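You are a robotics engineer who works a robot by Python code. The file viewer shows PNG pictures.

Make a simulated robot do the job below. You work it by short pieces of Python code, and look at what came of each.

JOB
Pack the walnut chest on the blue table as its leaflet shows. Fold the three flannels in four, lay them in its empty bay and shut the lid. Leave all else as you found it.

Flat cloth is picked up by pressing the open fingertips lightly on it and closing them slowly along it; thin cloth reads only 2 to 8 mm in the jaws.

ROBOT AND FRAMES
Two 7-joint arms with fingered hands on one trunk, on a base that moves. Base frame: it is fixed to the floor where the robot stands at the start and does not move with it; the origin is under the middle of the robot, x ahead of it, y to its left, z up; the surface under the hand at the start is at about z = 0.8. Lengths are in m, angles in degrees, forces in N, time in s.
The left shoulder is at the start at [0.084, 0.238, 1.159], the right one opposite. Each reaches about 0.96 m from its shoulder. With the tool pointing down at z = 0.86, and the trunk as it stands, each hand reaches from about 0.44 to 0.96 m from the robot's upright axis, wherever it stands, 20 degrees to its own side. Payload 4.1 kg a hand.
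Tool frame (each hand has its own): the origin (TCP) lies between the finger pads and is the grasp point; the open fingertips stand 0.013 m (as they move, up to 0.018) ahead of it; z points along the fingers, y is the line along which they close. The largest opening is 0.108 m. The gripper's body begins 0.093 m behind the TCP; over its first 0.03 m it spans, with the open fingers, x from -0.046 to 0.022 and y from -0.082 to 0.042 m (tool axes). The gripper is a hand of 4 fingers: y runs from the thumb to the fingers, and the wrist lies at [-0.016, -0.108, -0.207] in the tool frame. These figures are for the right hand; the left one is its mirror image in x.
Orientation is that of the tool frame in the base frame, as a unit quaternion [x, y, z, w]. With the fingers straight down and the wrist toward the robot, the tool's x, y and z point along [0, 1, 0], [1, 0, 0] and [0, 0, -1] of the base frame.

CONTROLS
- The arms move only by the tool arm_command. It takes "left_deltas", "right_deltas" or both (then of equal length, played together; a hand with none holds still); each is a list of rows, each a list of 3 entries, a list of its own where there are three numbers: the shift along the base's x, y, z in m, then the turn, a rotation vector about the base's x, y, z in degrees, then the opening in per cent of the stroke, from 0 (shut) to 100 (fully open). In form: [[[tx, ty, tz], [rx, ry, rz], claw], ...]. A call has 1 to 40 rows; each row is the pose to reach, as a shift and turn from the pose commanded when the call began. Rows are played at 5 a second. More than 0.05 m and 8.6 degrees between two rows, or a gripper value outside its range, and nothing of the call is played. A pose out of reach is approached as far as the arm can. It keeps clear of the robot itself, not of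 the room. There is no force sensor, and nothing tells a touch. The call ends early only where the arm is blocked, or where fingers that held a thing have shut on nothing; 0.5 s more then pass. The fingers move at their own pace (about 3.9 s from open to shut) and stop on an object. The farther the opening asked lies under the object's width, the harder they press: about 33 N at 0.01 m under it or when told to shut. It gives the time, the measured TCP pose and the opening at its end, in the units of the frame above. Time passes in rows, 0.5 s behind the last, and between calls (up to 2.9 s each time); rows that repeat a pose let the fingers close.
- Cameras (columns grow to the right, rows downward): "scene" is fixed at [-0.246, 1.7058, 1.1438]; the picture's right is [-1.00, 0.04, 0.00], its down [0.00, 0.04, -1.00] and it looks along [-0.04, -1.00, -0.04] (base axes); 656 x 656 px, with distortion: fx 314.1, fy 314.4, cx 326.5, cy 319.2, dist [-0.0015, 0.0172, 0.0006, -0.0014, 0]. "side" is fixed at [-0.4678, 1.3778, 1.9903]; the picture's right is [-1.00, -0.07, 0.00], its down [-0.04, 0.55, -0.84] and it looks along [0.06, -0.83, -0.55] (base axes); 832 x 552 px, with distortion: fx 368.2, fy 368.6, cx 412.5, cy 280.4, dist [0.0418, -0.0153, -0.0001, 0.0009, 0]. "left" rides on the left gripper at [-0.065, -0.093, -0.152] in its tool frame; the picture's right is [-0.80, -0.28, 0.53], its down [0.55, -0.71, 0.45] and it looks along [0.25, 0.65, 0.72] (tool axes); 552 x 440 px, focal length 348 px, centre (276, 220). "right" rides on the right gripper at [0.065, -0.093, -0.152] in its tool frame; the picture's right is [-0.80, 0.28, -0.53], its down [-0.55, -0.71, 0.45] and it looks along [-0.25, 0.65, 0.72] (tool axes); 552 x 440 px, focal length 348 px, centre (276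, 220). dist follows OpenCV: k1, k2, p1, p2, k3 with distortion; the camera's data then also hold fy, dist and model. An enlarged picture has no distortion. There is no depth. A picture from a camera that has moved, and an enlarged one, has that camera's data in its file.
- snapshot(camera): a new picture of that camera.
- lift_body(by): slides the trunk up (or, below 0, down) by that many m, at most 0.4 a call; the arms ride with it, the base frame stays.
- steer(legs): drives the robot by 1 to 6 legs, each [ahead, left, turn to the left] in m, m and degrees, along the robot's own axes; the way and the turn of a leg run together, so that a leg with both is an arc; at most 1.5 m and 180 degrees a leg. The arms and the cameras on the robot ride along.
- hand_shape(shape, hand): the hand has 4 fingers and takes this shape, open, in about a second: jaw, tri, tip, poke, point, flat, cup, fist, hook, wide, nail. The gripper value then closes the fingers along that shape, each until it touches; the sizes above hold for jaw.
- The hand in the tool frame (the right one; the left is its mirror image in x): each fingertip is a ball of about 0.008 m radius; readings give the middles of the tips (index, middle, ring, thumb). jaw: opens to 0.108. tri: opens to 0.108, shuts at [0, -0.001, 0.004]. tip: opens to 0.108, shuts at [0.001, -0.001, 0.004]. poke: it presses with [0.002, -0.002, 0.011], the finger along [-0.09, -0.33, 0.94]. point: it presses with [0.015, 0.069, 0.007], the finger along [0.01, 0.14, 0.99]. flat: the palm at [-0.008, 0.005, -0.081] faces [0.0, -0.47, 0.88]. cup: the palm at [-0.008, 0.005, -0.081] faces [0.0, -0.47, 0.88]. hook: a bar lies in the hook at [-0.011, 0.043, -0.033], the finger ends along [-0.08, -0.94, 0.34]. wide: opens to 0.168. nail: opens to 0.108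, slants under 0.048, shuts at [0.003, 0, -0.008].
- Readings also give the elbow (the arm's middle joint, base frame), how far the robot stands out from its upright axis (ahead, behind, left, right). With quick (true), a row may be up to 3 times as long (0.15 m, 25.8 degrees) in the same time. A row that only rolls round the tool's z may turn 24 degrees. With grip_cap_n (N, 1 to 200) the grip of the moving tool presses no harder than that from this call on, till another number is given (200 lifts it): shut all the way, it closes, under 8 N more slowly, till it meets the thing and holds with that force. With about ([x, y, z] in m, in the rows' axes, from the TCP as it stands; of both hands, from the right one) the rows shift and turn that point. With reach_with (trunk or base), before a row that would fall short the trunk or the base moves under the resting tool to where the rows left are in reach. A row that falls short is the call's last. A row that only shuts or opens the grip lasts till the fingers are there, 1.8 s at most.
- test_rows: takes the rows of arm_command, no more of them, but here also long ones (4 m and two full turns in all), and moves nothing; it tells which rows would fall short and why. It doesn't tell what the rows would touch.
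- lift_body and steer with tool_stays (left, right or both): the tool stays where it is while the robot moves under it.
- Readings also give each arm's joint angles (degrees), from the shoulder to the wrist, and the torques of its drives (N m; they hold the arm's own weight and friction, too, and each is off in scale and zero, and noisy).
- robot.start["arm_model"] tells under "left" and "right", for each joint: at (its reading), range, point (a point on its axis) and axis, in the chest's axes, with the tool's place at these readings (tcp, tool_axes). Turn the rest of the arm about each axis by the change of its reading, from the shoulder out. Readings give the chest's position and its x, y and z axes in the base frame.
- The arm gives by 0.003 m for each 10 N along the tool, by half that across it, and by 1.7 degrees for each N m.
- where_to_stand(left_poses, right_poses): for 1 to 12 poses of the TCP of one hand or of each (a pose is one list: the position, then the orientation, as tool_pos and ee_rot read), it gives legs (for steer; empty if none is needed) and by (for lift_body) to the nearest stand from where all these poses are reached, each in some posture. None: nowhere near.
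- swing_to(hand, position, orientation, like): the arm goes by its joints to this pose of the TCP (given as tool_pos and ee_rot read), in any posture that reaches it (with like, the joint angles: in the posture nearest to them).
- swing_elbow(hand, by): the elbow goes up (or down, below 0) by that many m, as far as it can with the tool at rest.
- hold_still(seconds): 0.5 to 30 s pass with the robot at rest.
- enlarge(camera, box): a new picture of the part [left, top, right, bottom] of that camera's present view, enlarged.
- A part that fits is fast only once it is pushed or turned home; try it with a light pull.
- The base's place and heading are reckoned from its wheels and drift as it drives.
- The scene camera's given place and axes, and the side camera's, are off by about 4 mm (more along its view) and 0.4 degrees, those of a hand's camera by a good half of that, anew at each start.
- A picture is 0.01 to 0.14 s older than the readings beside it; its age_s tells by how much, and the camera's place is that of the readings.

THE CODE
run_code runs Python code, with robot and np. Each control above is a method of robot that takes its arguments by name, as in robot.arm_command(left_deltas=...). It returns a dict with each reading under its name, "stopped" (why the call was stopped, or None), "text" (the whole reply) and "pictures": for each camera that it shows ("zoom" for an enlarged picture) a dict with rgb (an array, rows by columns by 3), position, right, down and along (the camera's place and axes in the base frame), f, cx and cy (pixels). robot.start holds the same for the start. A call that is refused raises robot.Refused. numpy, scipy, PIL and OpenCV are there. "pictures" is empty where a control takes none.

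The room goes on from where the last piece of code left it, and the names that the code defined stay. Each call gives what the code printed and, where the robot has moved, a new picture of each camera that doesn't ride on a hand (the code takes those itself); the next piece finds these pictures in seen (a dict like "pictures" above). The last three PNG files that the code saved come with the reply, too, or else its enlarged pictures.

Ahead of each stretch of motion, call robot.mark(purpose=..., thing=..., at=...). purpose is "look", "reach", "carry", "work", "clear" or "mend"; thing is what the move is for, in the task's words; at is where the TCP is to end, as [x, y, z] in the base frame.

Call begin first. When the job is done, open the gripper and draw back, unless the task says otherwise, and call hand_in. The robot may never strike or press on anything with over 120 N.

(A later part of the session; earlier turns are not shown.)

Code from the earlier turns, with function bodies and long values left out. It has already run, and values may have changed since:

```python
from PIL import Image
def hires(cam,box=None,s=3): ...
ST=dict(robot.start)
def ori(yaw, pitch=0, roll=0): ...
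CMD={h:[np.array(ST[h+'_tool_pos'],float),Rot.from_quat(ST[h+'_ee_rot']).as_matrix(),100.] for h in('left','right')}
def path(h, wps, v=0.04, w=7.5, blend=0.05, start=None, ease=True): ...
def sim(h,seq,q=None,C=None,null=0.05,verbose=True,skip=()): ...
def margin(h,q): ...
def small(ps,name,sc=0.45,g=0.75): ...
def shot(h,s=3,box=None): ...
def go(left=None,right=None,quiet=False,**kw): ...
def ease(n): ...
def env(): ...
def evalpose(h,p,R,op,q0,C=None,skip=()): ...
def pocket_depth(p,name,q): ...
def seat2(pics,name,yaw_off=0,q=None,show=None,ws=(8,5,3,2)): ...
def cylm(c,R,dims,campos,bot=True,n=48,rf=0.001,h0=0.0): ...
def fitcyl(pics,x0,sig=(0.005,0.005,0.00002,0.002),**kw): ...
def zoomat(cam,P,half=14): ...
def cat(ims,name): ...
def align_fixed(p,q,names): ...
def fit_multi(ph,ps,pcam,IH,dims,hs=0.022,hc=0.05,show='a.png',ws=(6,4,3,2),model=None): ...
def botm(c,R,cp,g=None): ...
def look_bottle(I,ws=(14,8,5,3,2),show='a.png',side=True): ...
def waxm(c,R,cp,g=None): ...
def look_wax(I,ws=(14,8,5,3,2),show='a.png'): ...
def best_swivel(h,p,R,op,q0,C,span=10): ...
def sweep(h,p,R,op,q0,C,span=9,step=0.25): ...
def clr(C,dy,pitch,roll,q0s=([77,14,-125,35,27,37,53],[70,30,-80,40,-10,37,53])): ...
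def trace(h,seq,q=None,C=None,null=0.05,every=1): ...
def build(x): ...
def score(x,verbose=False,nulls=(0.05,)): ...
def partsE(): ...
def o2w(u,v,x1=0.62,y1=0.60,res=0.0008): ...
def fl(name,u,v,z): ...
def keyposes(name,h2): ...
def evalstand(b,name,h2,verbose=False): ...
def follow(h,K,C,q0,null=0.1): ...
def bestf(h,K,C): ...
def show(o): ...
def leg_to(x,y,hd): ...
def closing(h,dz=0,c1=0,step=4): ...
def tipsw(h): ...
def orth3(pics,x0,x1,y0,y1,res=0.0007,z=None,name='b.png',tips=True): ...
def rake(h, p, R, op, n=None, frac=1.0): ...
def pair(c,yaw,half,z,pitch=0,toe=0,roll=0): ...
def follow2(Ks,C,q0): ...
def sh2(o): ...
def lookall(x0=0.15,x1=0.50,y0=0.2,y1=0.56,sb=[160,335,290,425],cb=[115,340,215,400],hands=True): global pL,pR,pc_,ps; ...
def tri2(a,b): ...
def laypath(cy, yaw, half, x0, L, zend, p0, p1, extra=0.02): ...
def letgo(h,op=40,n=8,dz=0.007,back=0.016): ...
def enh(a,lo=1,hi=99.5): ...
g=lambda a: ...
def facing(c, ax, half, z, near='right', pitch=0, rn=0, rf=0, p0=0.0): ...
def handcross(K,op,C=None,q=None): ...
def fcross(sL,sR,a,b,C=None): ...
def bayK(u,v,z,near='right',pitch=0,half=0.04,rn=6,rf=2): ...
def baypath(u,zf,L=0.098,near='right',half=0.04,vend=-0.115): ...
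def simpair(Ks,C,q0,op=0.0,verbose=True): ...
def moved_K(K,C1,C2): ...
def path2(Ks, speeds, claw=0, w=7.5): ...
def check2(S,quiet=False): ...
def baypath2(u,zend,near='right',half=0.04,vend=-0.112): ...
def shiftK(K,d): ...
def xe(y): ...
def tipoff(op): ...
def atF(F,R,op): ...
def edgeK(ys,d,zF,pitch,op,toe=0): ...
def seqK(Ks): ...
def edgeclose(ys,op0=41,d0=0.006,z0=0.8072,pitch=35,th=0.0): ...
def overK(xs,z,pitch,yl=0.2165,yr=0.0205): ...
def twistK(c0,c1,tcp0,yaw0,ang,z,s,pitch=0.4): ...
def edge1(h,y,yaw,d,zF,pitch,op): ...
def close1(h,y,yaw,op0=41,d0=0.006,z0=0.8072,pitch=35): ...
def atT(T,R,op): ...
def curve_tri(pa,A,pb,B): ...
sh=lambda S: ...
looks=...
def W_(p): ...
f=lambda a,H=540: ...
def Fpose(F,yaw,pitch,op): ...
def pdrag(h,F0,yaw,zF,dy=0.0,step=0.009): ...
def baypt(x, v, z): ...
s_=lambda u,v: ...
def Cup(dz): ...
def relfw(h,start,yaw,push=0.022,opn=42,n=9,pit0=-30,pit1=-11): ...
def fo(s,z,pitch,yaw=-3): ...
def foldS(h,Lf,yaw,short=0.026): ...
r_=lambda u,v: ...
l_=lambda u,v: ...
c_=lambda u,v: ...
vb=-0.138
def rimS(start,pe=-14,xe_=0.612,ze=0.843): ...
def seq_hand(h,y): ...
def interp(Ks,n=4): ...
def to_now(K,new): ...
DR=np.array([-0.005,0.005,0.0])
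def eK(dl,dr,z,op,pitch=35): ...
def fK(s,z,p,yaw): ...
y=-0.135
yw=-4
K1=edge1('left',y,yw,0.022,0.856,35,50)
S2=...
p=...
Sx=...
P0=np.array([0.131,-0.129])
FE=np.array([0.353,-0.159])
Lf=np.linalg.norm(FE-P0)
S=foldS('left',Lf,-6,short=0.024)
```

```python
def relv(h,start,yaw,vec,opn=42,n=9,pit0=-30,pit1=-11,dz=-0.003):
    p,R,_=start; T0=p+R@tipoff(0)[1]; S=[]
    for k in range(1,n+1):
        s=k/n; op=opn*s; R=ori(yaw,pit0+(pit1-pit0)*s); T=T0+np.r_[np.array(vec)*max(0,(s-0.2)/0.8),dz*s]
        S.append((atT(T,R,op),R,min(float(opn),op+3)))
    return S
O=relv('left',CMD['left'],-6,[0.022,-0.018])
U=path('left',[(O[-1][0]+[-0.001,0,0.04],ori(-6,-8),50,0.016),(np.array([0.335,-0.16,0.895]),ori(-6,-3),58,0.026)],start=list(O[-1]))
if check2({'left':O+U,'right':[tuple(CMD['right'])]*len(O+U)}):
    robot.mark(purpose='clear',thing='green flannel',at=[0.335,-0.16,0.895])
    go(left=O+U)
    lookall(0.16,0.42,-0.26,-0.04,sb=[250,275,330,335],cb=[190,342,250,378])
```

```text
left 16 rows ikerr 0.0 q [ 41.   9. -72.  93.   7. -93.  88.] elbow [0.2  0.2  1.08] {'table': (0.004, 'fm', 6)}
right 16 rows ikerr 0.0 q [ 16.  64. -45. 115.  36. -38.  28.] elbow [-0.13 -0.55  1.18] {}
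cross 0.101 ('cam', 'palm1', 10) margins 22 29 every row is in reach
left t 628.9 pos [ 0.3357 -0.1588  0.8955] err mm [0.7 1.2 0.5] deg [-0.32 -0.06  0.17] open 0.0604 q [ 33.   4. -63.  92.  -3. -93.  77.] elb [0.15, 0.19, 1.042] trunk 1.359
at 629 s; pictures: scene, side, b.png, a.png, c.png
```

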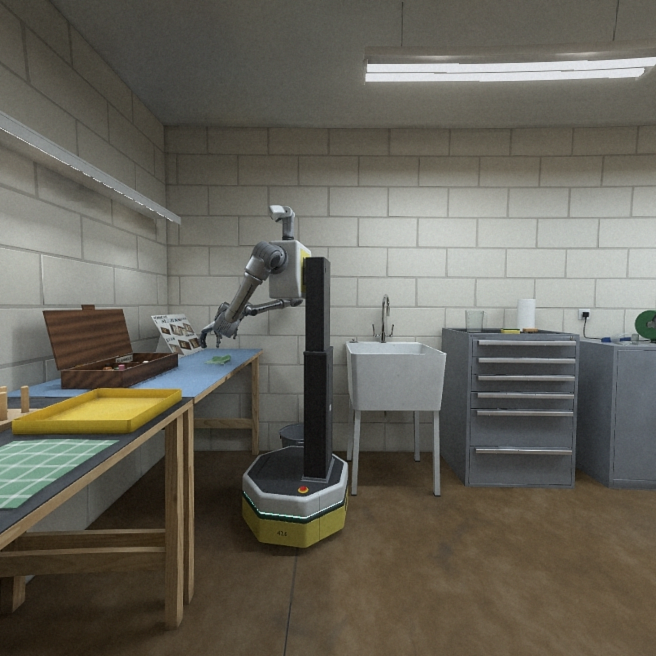

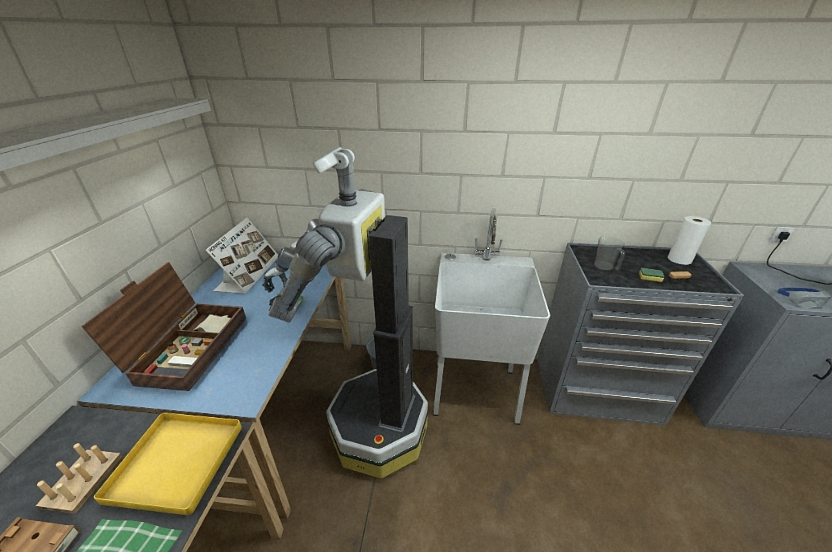

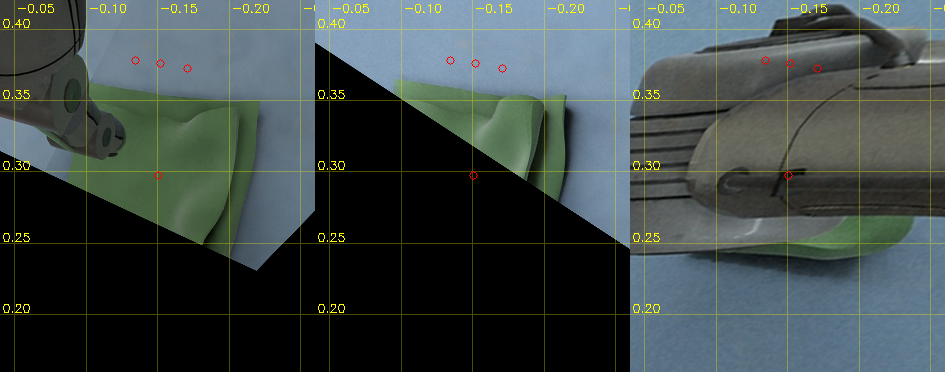

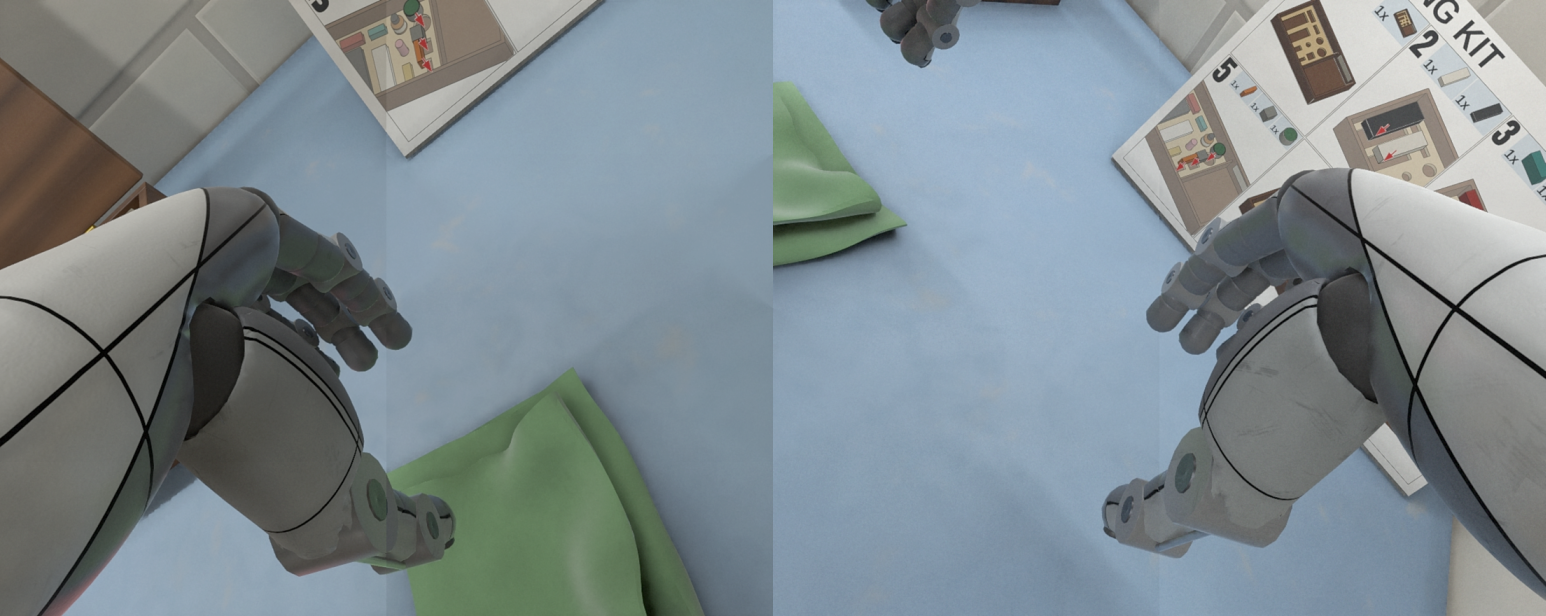

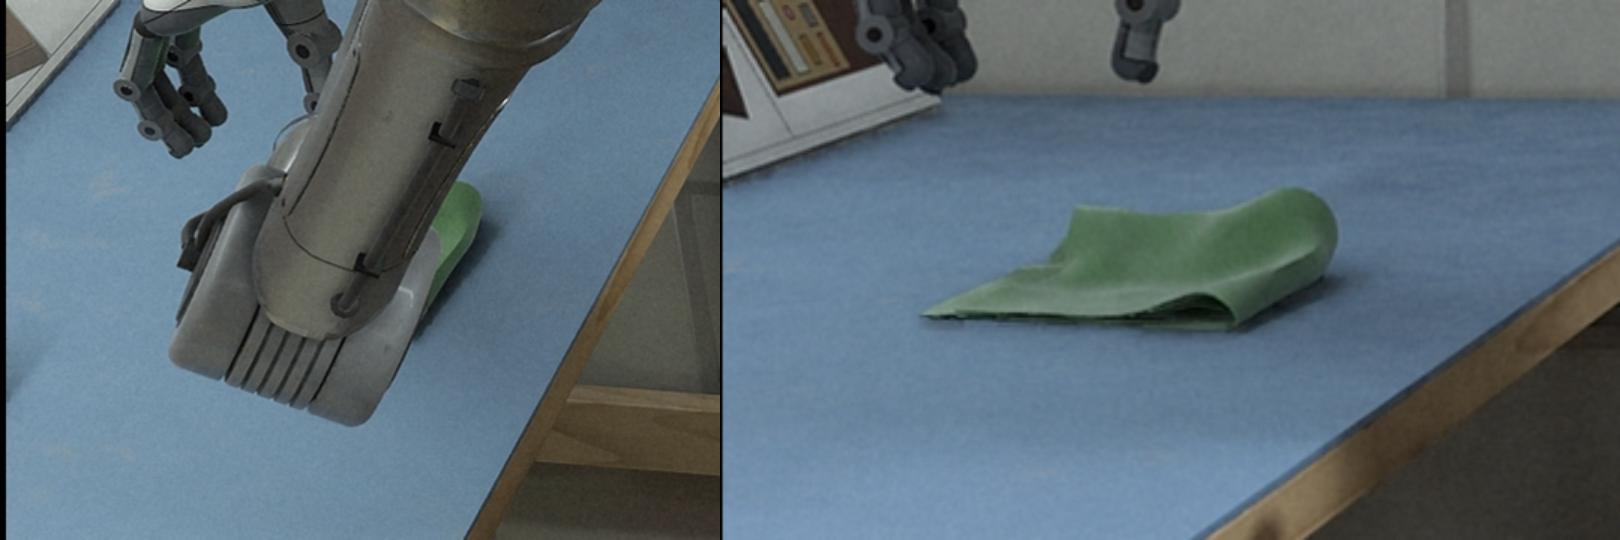

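```python
F0=[0.275,-0.145]; ywp=-7; zF=0.808
pre=Fpose(F0+[0.858],ywp,-3,60); dn=Fpose(F0+[zF],ywp,-3,60)
A=path('left',[(pre[0]+[0.015,0,0.014],pre[1],60,0.025),(pre[0]+[0,0,-0.012],pre[1],60,0.018),(dn[0],dn[1],60,0.011)])
D=pdrag('left',F0,ywp,zF,dy=0.014)
Cc=close1('left',F0[1]+0.014-DR[1],ywp,z0=0.8085)
print(D[-1][0],Cc[0][0])
if check2({'left':A+D+Cc,'right':[tuple(CMD['right'])]*len(A+D+Cc)}):
    robot.mark(purpose='reach',thing='green flannel',at=[round(float(v),3) for v in dn[0]])
    go(left=A)
    robot.mark(purpose='carry',thing='green flannel',at=[round(float(v),3) for v in D[-1][0]])
    go(left=D)
    lookall(0.06,0.30,-0.24,-0.02,sb=[270,280,335,330],cb=[205,345,260,378])
```

```text
[ 0.12105372 -0.12769755  0.79415284] [ 0.12189484 -0.12856823  0.79589177]
left 39 rows ikerr 0.0 q [ -7.   0. -75.  77. -81. -76. 102.] elbow [-0.1   0.24  0.98] {'table': (-0.0, 'fm', 24)}
right 39 rows ikerr 0.0 q [ 16.  64. -45. 115.  36. -38.  28.] elbow [-0.13 -0.55  1.19] {}
cross 0.11 ('cam', 'cam', 1) margins 18 29 every row is in reach
left t 631.4 pos [ 0.2359 -0.1393  0.8168] err mm [0.7 0.8 2.5] deg [ 0.12 -0.41  0.26] open 0.0634 q [ 22.   5. -74.  93. -13. -90.  85.] elb [0.086, 0.222, 1.005] trunk 1.358
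left t 635.2 pos [ 0.1211 -0.1268  0.7951] err mm [0.  0.9 0.9] deg [-0.25 -0.03 -0.05] open 0.0451 q [  12.    2. -100.   75.  -56.  -98.  113.] elb [0.009, 0.226, 0.983] trunk 1.359
at 635 s; pictures: scene, side, b.png, a.png, c.png
```

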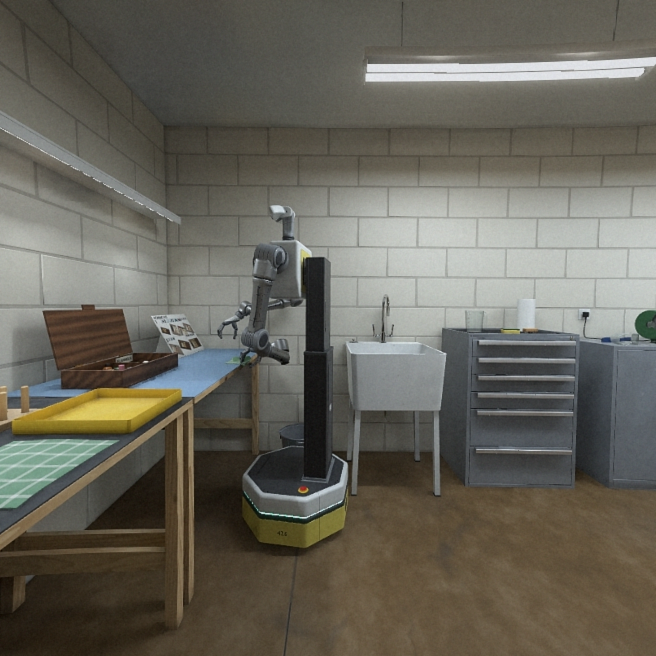

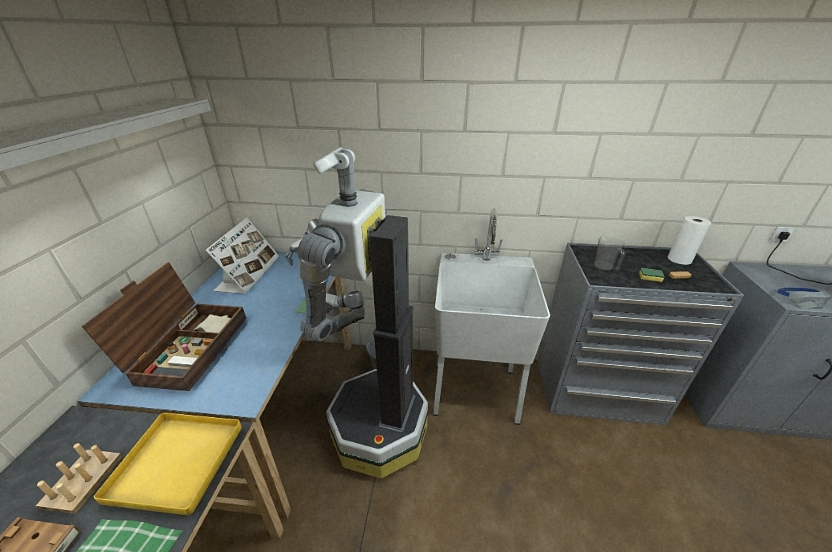

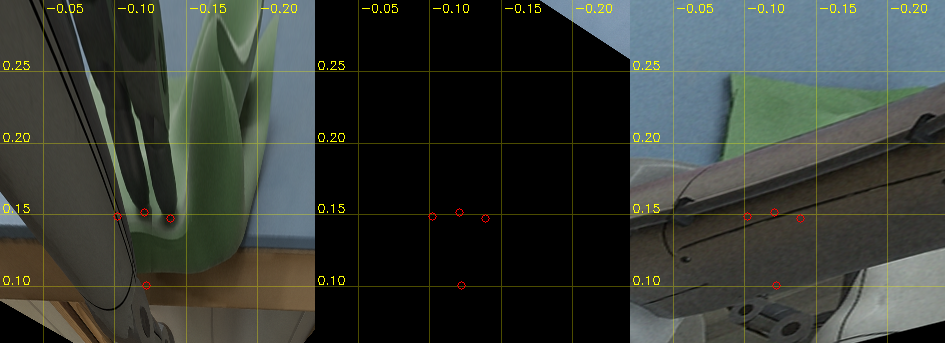

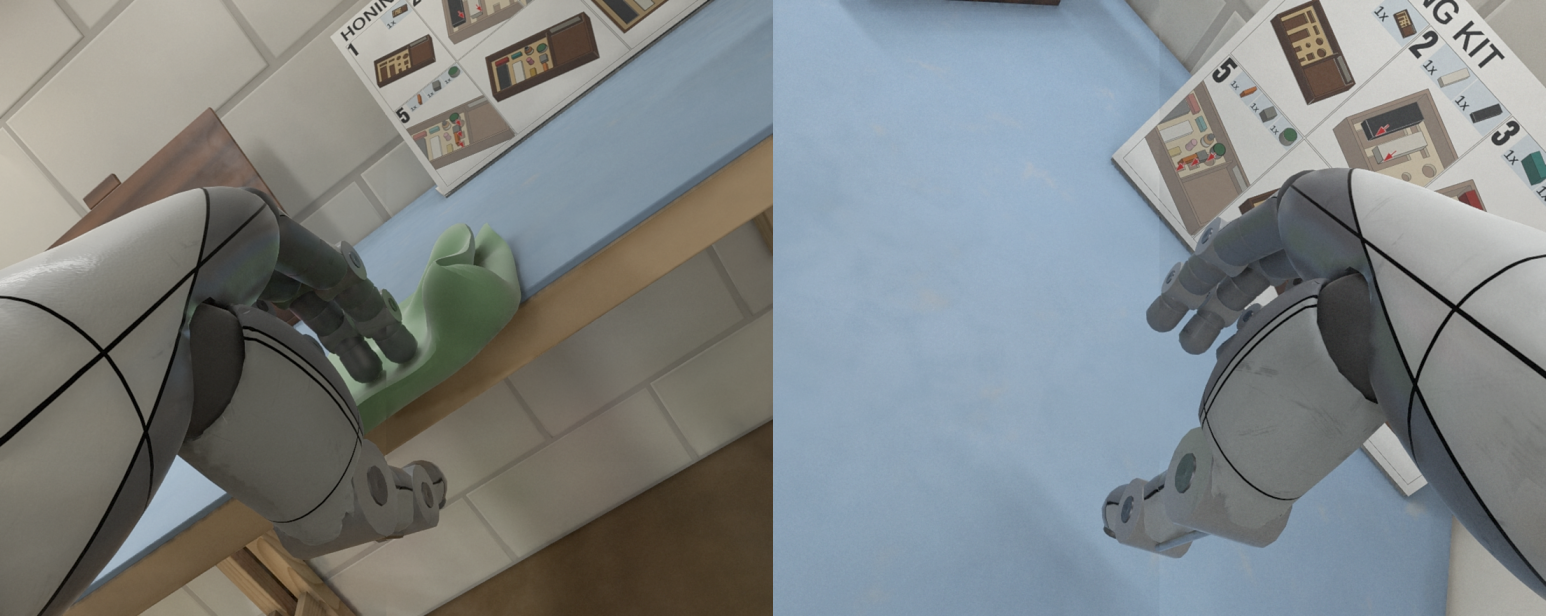

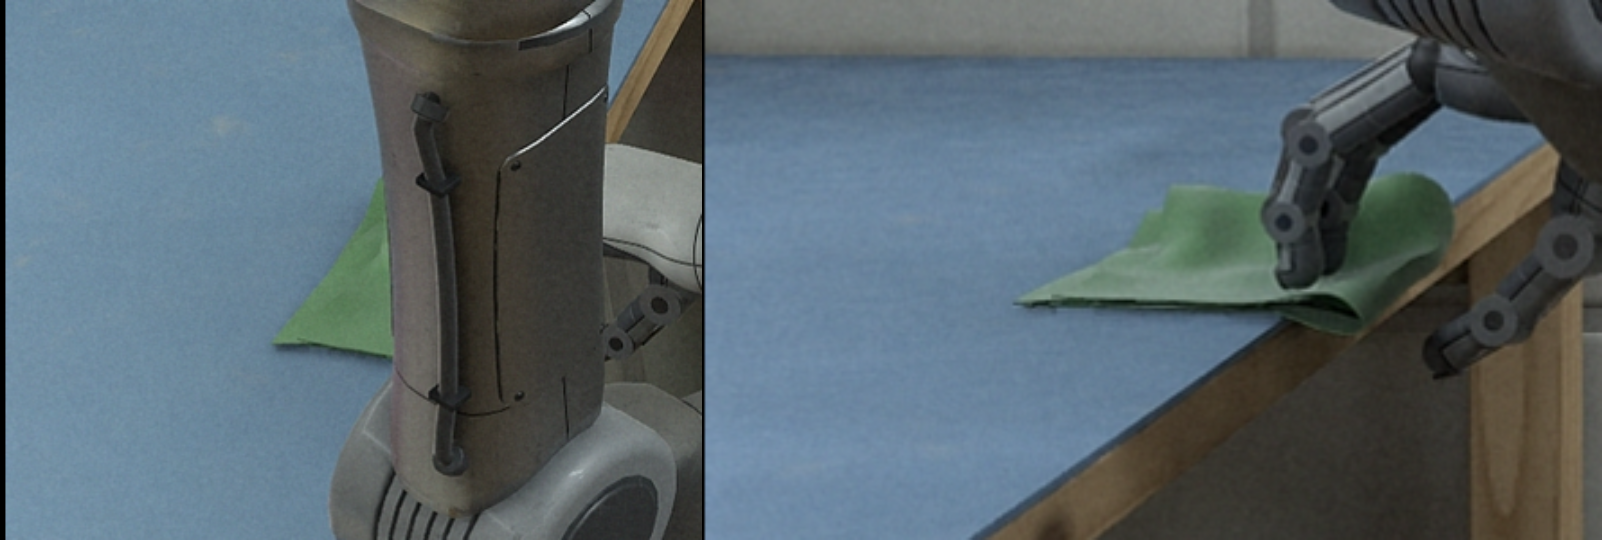

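```python
go(left=Cc,grip_cap_n=14); print(tipsw('left'))
zc=hires('scene',[218,345,258,373],6); pL=shot('left',2)
Image.fromarray(np.concatenate([f(enh(zc['rgb']),660),f(pL['rgb'],660)],1)).save('a.png')
```

```text
left t 638.3 pos [ 0.1308 -0.1287  0.8134] err mm [-0.  1.  0.] deg [-0.1   0.14  0.08] open 0.0124 q [ 13.   3. -99.  79. -56. -98. 110.] elb [0.016, 0.229, 0.984] trunk 1.359
[[ 0.14022095 -0.13749159  0.81701576]
 [ 0.14447088 -0.11997324  0.81832551]
 [ 0.14223887 -0.10308058  0.81861894]
 [ 0.1268567  -0.13034254  0.81069215]]
at 638 s; pictures: scene, side, a.png
```

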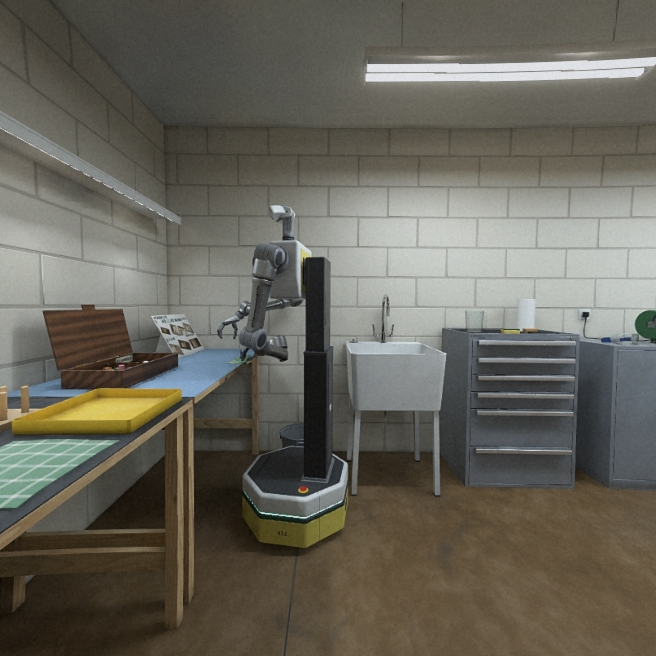

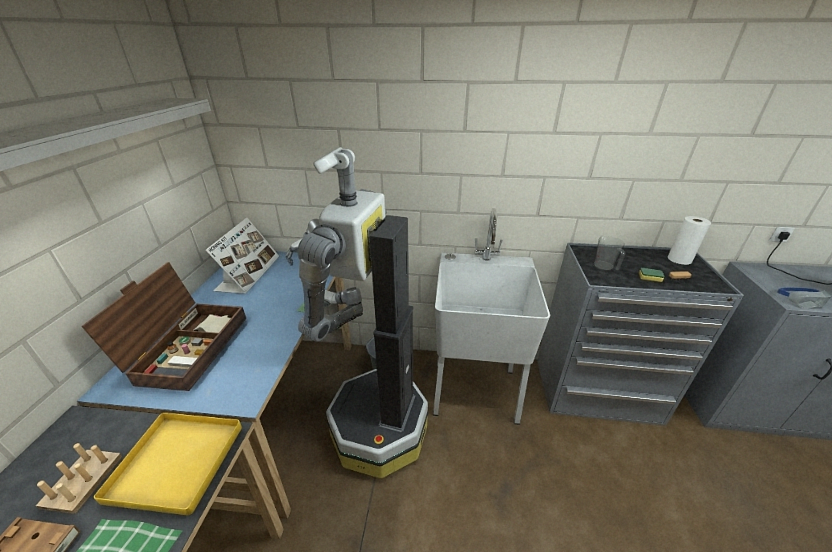

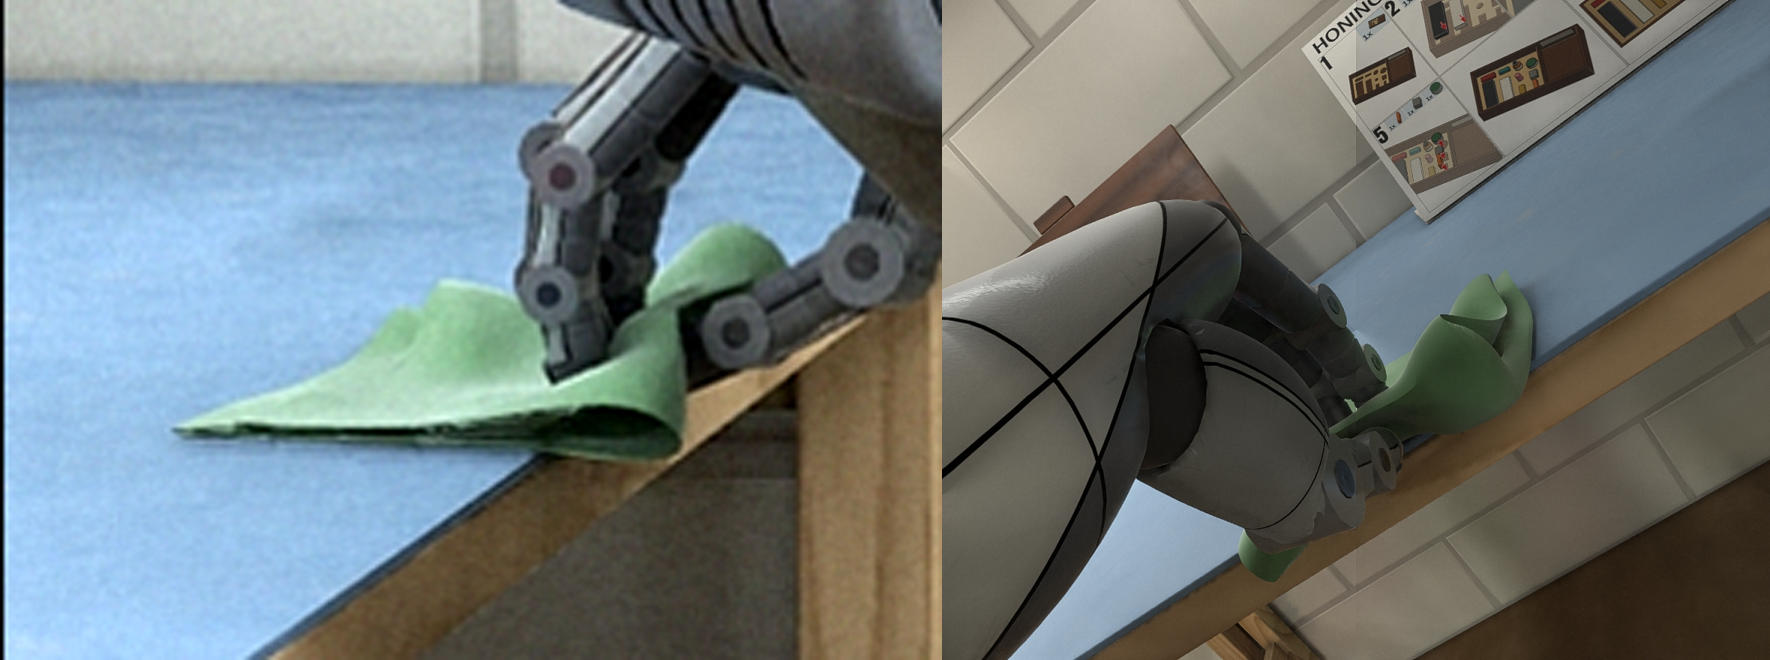

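```python
import inspect
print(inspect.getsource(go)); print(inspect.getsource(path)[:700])
C1=path('left',[(np.array([0.16,-0.125,0.85]),ori(-7,35),0,0.02),(np.array([0.20,-0.115,0.91]),ori(-6,37),0,0.025),(np.array([0.26,-0.08,0.975]),ori(-5,37),0,0.028),(baypt(0.385,vb,1.005),ori(-3,33),0,0.028)],w=7)
print(len(C1),C1[-1][0])
def rimL(start,pe=-14,xe_=0.62,ze=0.85,yaw=-3):
    S=path('left',[(baypt(0.415,vb,0.975),ori(yaw,16),0,0.02),(baypt(0.435,vb,0.935),ori(yaw,2),0,0.018),(baypt(0.48,vb,0.907),ori(yaw,-10),0,0.016),(baypt(0.535,vb,0.897),ori(yaw,-18),0,0.016),(baypt(0.57,vb,0.888),ori(yaw,-18),0,0.014)],w=7,start=start)
    S2=path('left',[(baypt(xe_-0.017,vb,0.869),ori(yaw,pe-2),0,0.012),(baypt(xe_,vb,ze),ori(yaw,pe),0,0.01)],start=list(S[-1]))
    O=relfw('left',S2[-1],yaw,push=0.002,opn=30,pit0=pe,pit1=0,n=7)
    return S,S2,O
S,S2,O=rimL(list(C1[-1]))
qs=sim('left',sh(C1+S+S2+O))
print(check2({'left':C1,'right':[tuple(CMD['right'])]*len(C1)}))
pL=shot('left',2); small([pL],'a.png',0.7)
looks([140,300,330,440],[100,310,230,410])
```

```text
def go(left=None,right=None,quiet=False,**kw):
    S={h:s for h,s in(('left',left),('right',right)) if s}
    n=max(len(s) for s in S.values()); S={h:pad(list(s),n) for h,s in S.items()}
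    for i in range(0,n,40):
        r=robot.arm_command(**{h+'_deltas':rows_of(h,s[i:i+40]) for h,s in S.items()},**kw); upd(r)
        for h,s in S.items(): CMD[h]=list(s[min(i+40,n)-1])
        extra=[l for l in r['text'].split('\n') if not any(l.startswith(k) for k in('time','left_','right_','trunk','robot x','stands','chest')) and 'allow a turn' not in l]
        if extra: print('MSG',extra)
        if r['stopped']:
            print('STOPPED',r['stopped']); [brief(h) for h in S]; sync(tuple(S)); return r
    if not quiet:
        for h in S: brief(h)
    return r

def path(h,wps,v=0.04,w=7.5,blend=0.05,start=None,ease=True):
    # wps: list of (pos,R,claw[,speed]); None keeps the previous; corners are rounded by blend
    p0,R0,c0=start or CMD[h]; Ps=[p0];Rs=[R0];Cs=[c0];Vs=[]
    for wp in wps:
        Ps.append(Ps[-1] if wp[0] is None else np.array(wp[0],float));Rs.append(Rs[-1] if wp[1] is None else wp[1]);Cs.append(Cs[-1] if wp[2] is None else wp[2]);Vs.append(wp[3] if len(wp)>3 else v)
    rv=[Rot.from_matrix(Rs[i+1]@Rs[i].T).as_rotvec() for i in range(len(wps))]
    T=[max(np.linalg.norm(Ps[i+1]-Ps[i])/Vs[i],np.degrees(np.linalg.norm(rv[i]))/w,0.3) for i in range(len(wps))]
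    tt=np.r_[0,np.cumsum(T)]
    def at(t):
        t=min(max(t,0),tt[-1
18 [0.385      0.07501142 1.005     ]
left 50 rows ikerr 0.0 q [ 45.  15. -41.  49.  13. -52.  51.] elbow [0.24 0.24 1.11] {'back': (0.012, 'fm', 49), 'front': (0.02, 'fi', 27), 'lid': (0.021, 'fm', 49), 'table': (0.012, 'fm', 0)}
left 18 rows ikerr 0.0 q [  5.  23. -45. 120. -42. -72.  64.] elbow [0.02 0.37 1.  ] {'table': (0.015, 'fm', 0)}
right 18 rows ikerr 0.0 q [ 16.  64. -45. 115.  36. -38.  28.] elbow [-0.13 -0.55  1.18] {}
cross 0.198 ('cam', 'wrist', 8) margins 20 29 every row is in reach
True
at 638 s; pictures: scene, side, a.png, c.png
```

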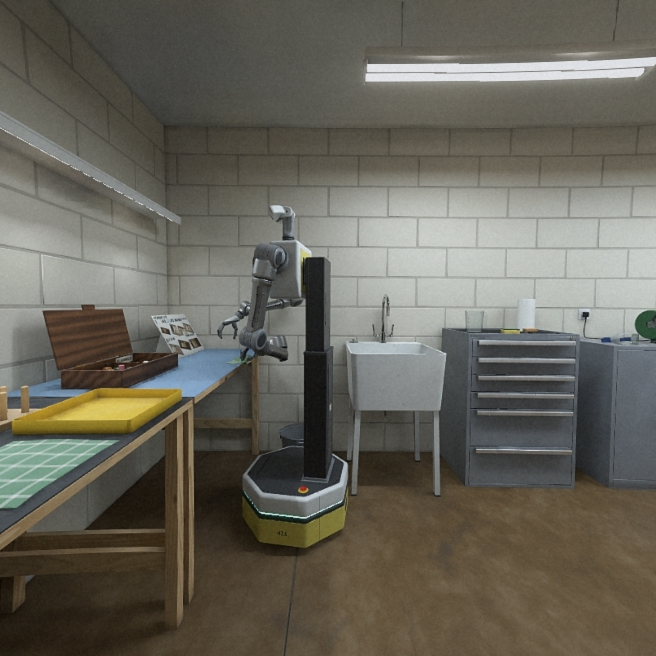

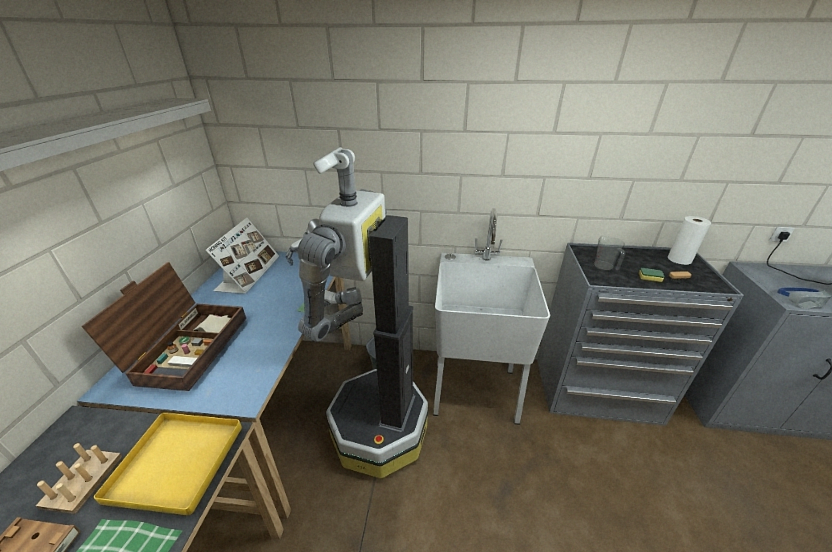

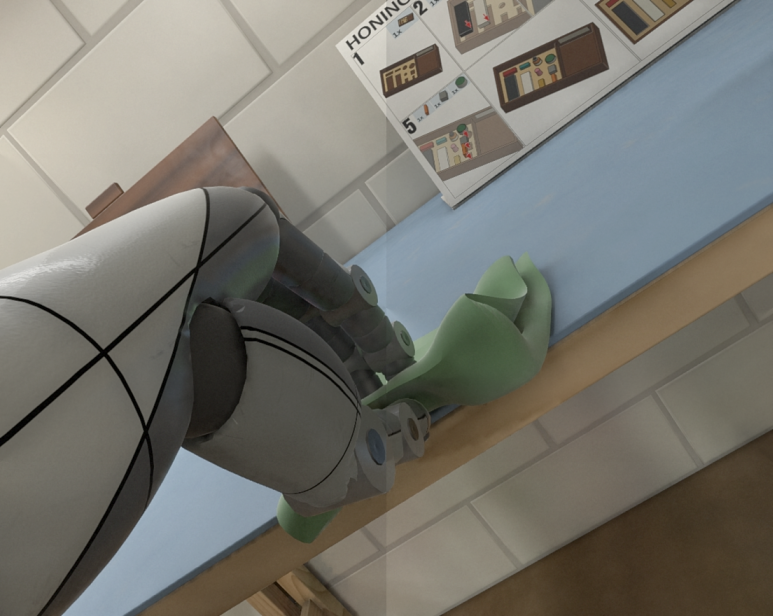

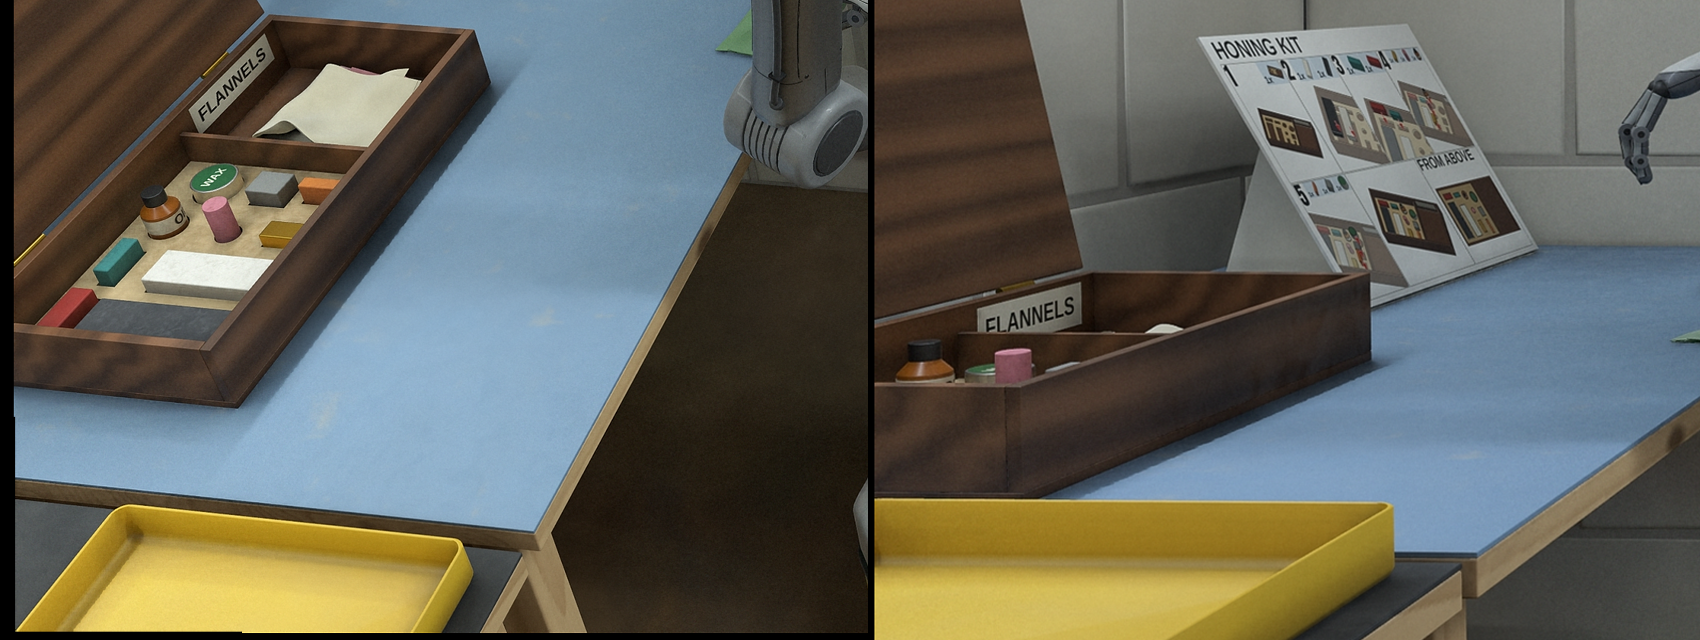

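```python
robot.mark(purpose='carry',thing='green flannel',at=[float(x) for x in baypt(0.62,vb,0.85)])
go(left=C1,grip_cap_n=14)
pL=shot('left',2); pR=shot('right',2); small([pL,pR],'a.png',0.7)
looks([190,270,320,380],[140,300,250,400])
```

```text
left t 642.4 pos [0.3852 0.0759 1.0049] err mm [ 0.2  0.9 -0.1] deg [-0.13 -0.2   0.  ] open 0.0037 q [ 20.  38. -65. 122. -36. -86.  86.] elb [0.125, 0.43, 1.068] trunk 1.359
at 643 s; pictures: scene, side, a.png, c.png
```

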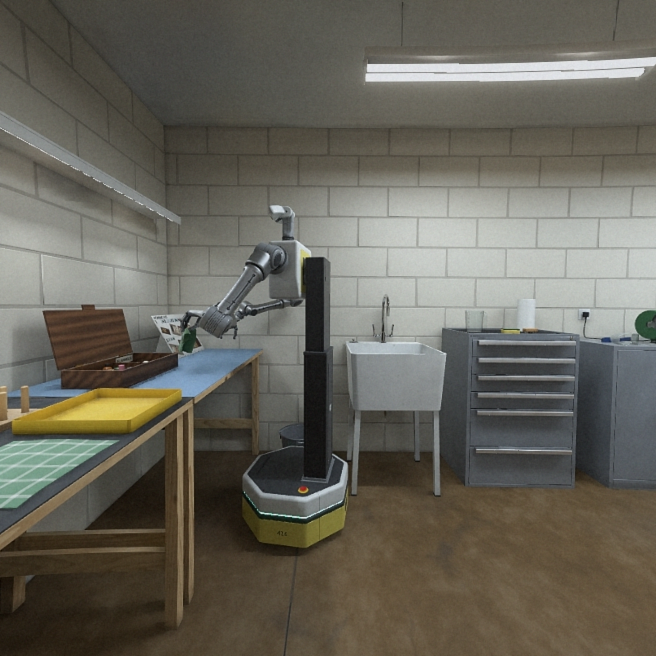

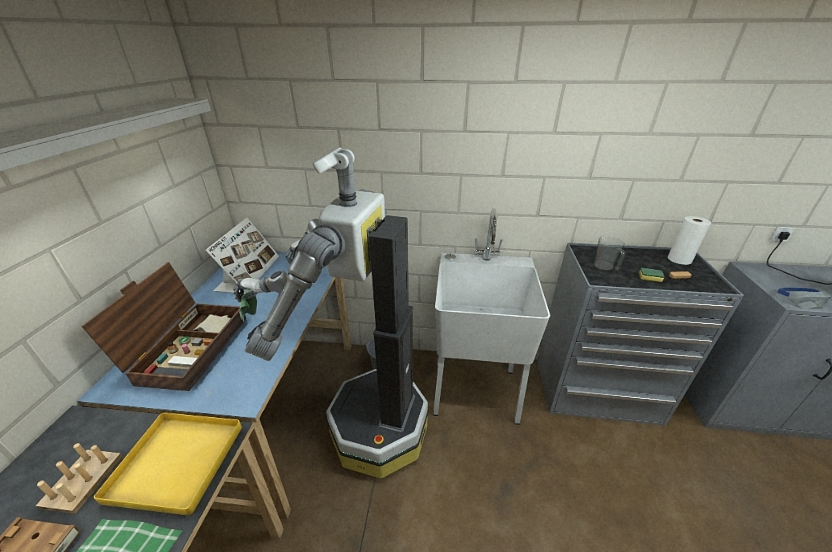

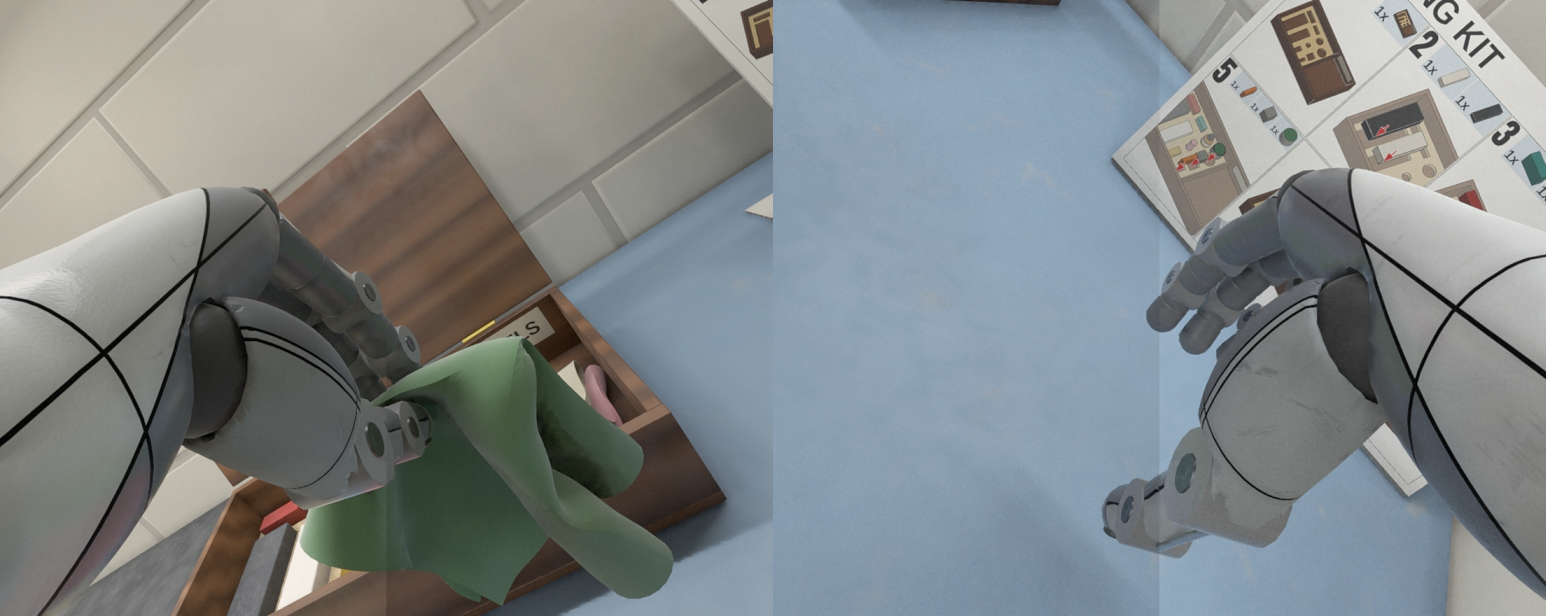

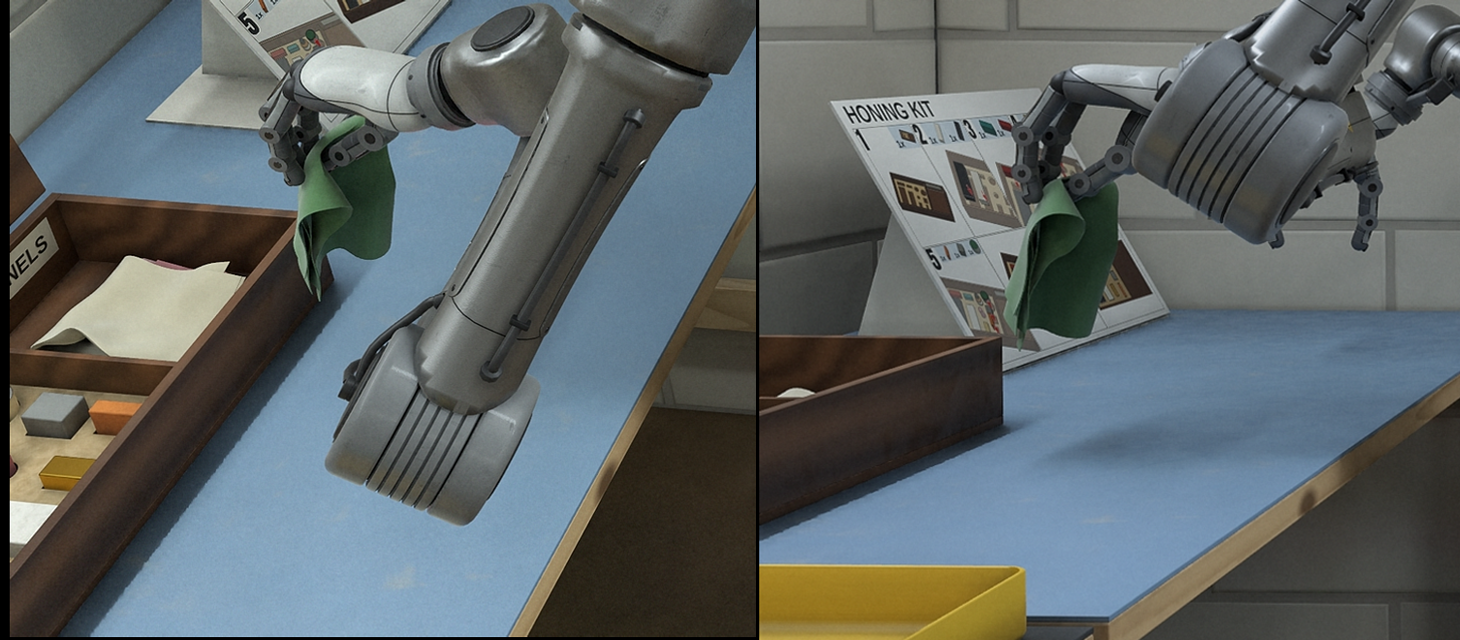

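```python
print(margin('left',np.radians(ST['left_joint angles'])), [j['range'] for j in robot.start['arm_model']['left']['joints']] if 'joints' in robot.start['arm_model']['left'] else robot.start['arm_model']['left'].keys())
pL=shot('left',3)
Image.fromarray(enh(pL['rgb'][600:1320,550:1550])).save('a.png')
ps=hires('side',[225,280,270,330],6); pc_=hires('scene',[170,310,215,360],6)
Image.fromarray(np.concatenate([f(enh(ps['rgb']),900),f(enh(pc_['rgb']),900)],1)).save('c.png')
print(pL['rgb'].shape,ps['rgb'].shape,pc_['rgb'].shape)
```

```text
21.59999999999998 dict_keys(['at', 'range', 'point', 'axis', 'slides', 'tcp', 'tool_axes'])
(1320, 1656, 3) (300, 270, 3) (300, 270, 3)
at 643 s; pictures: a.png, c.png
```

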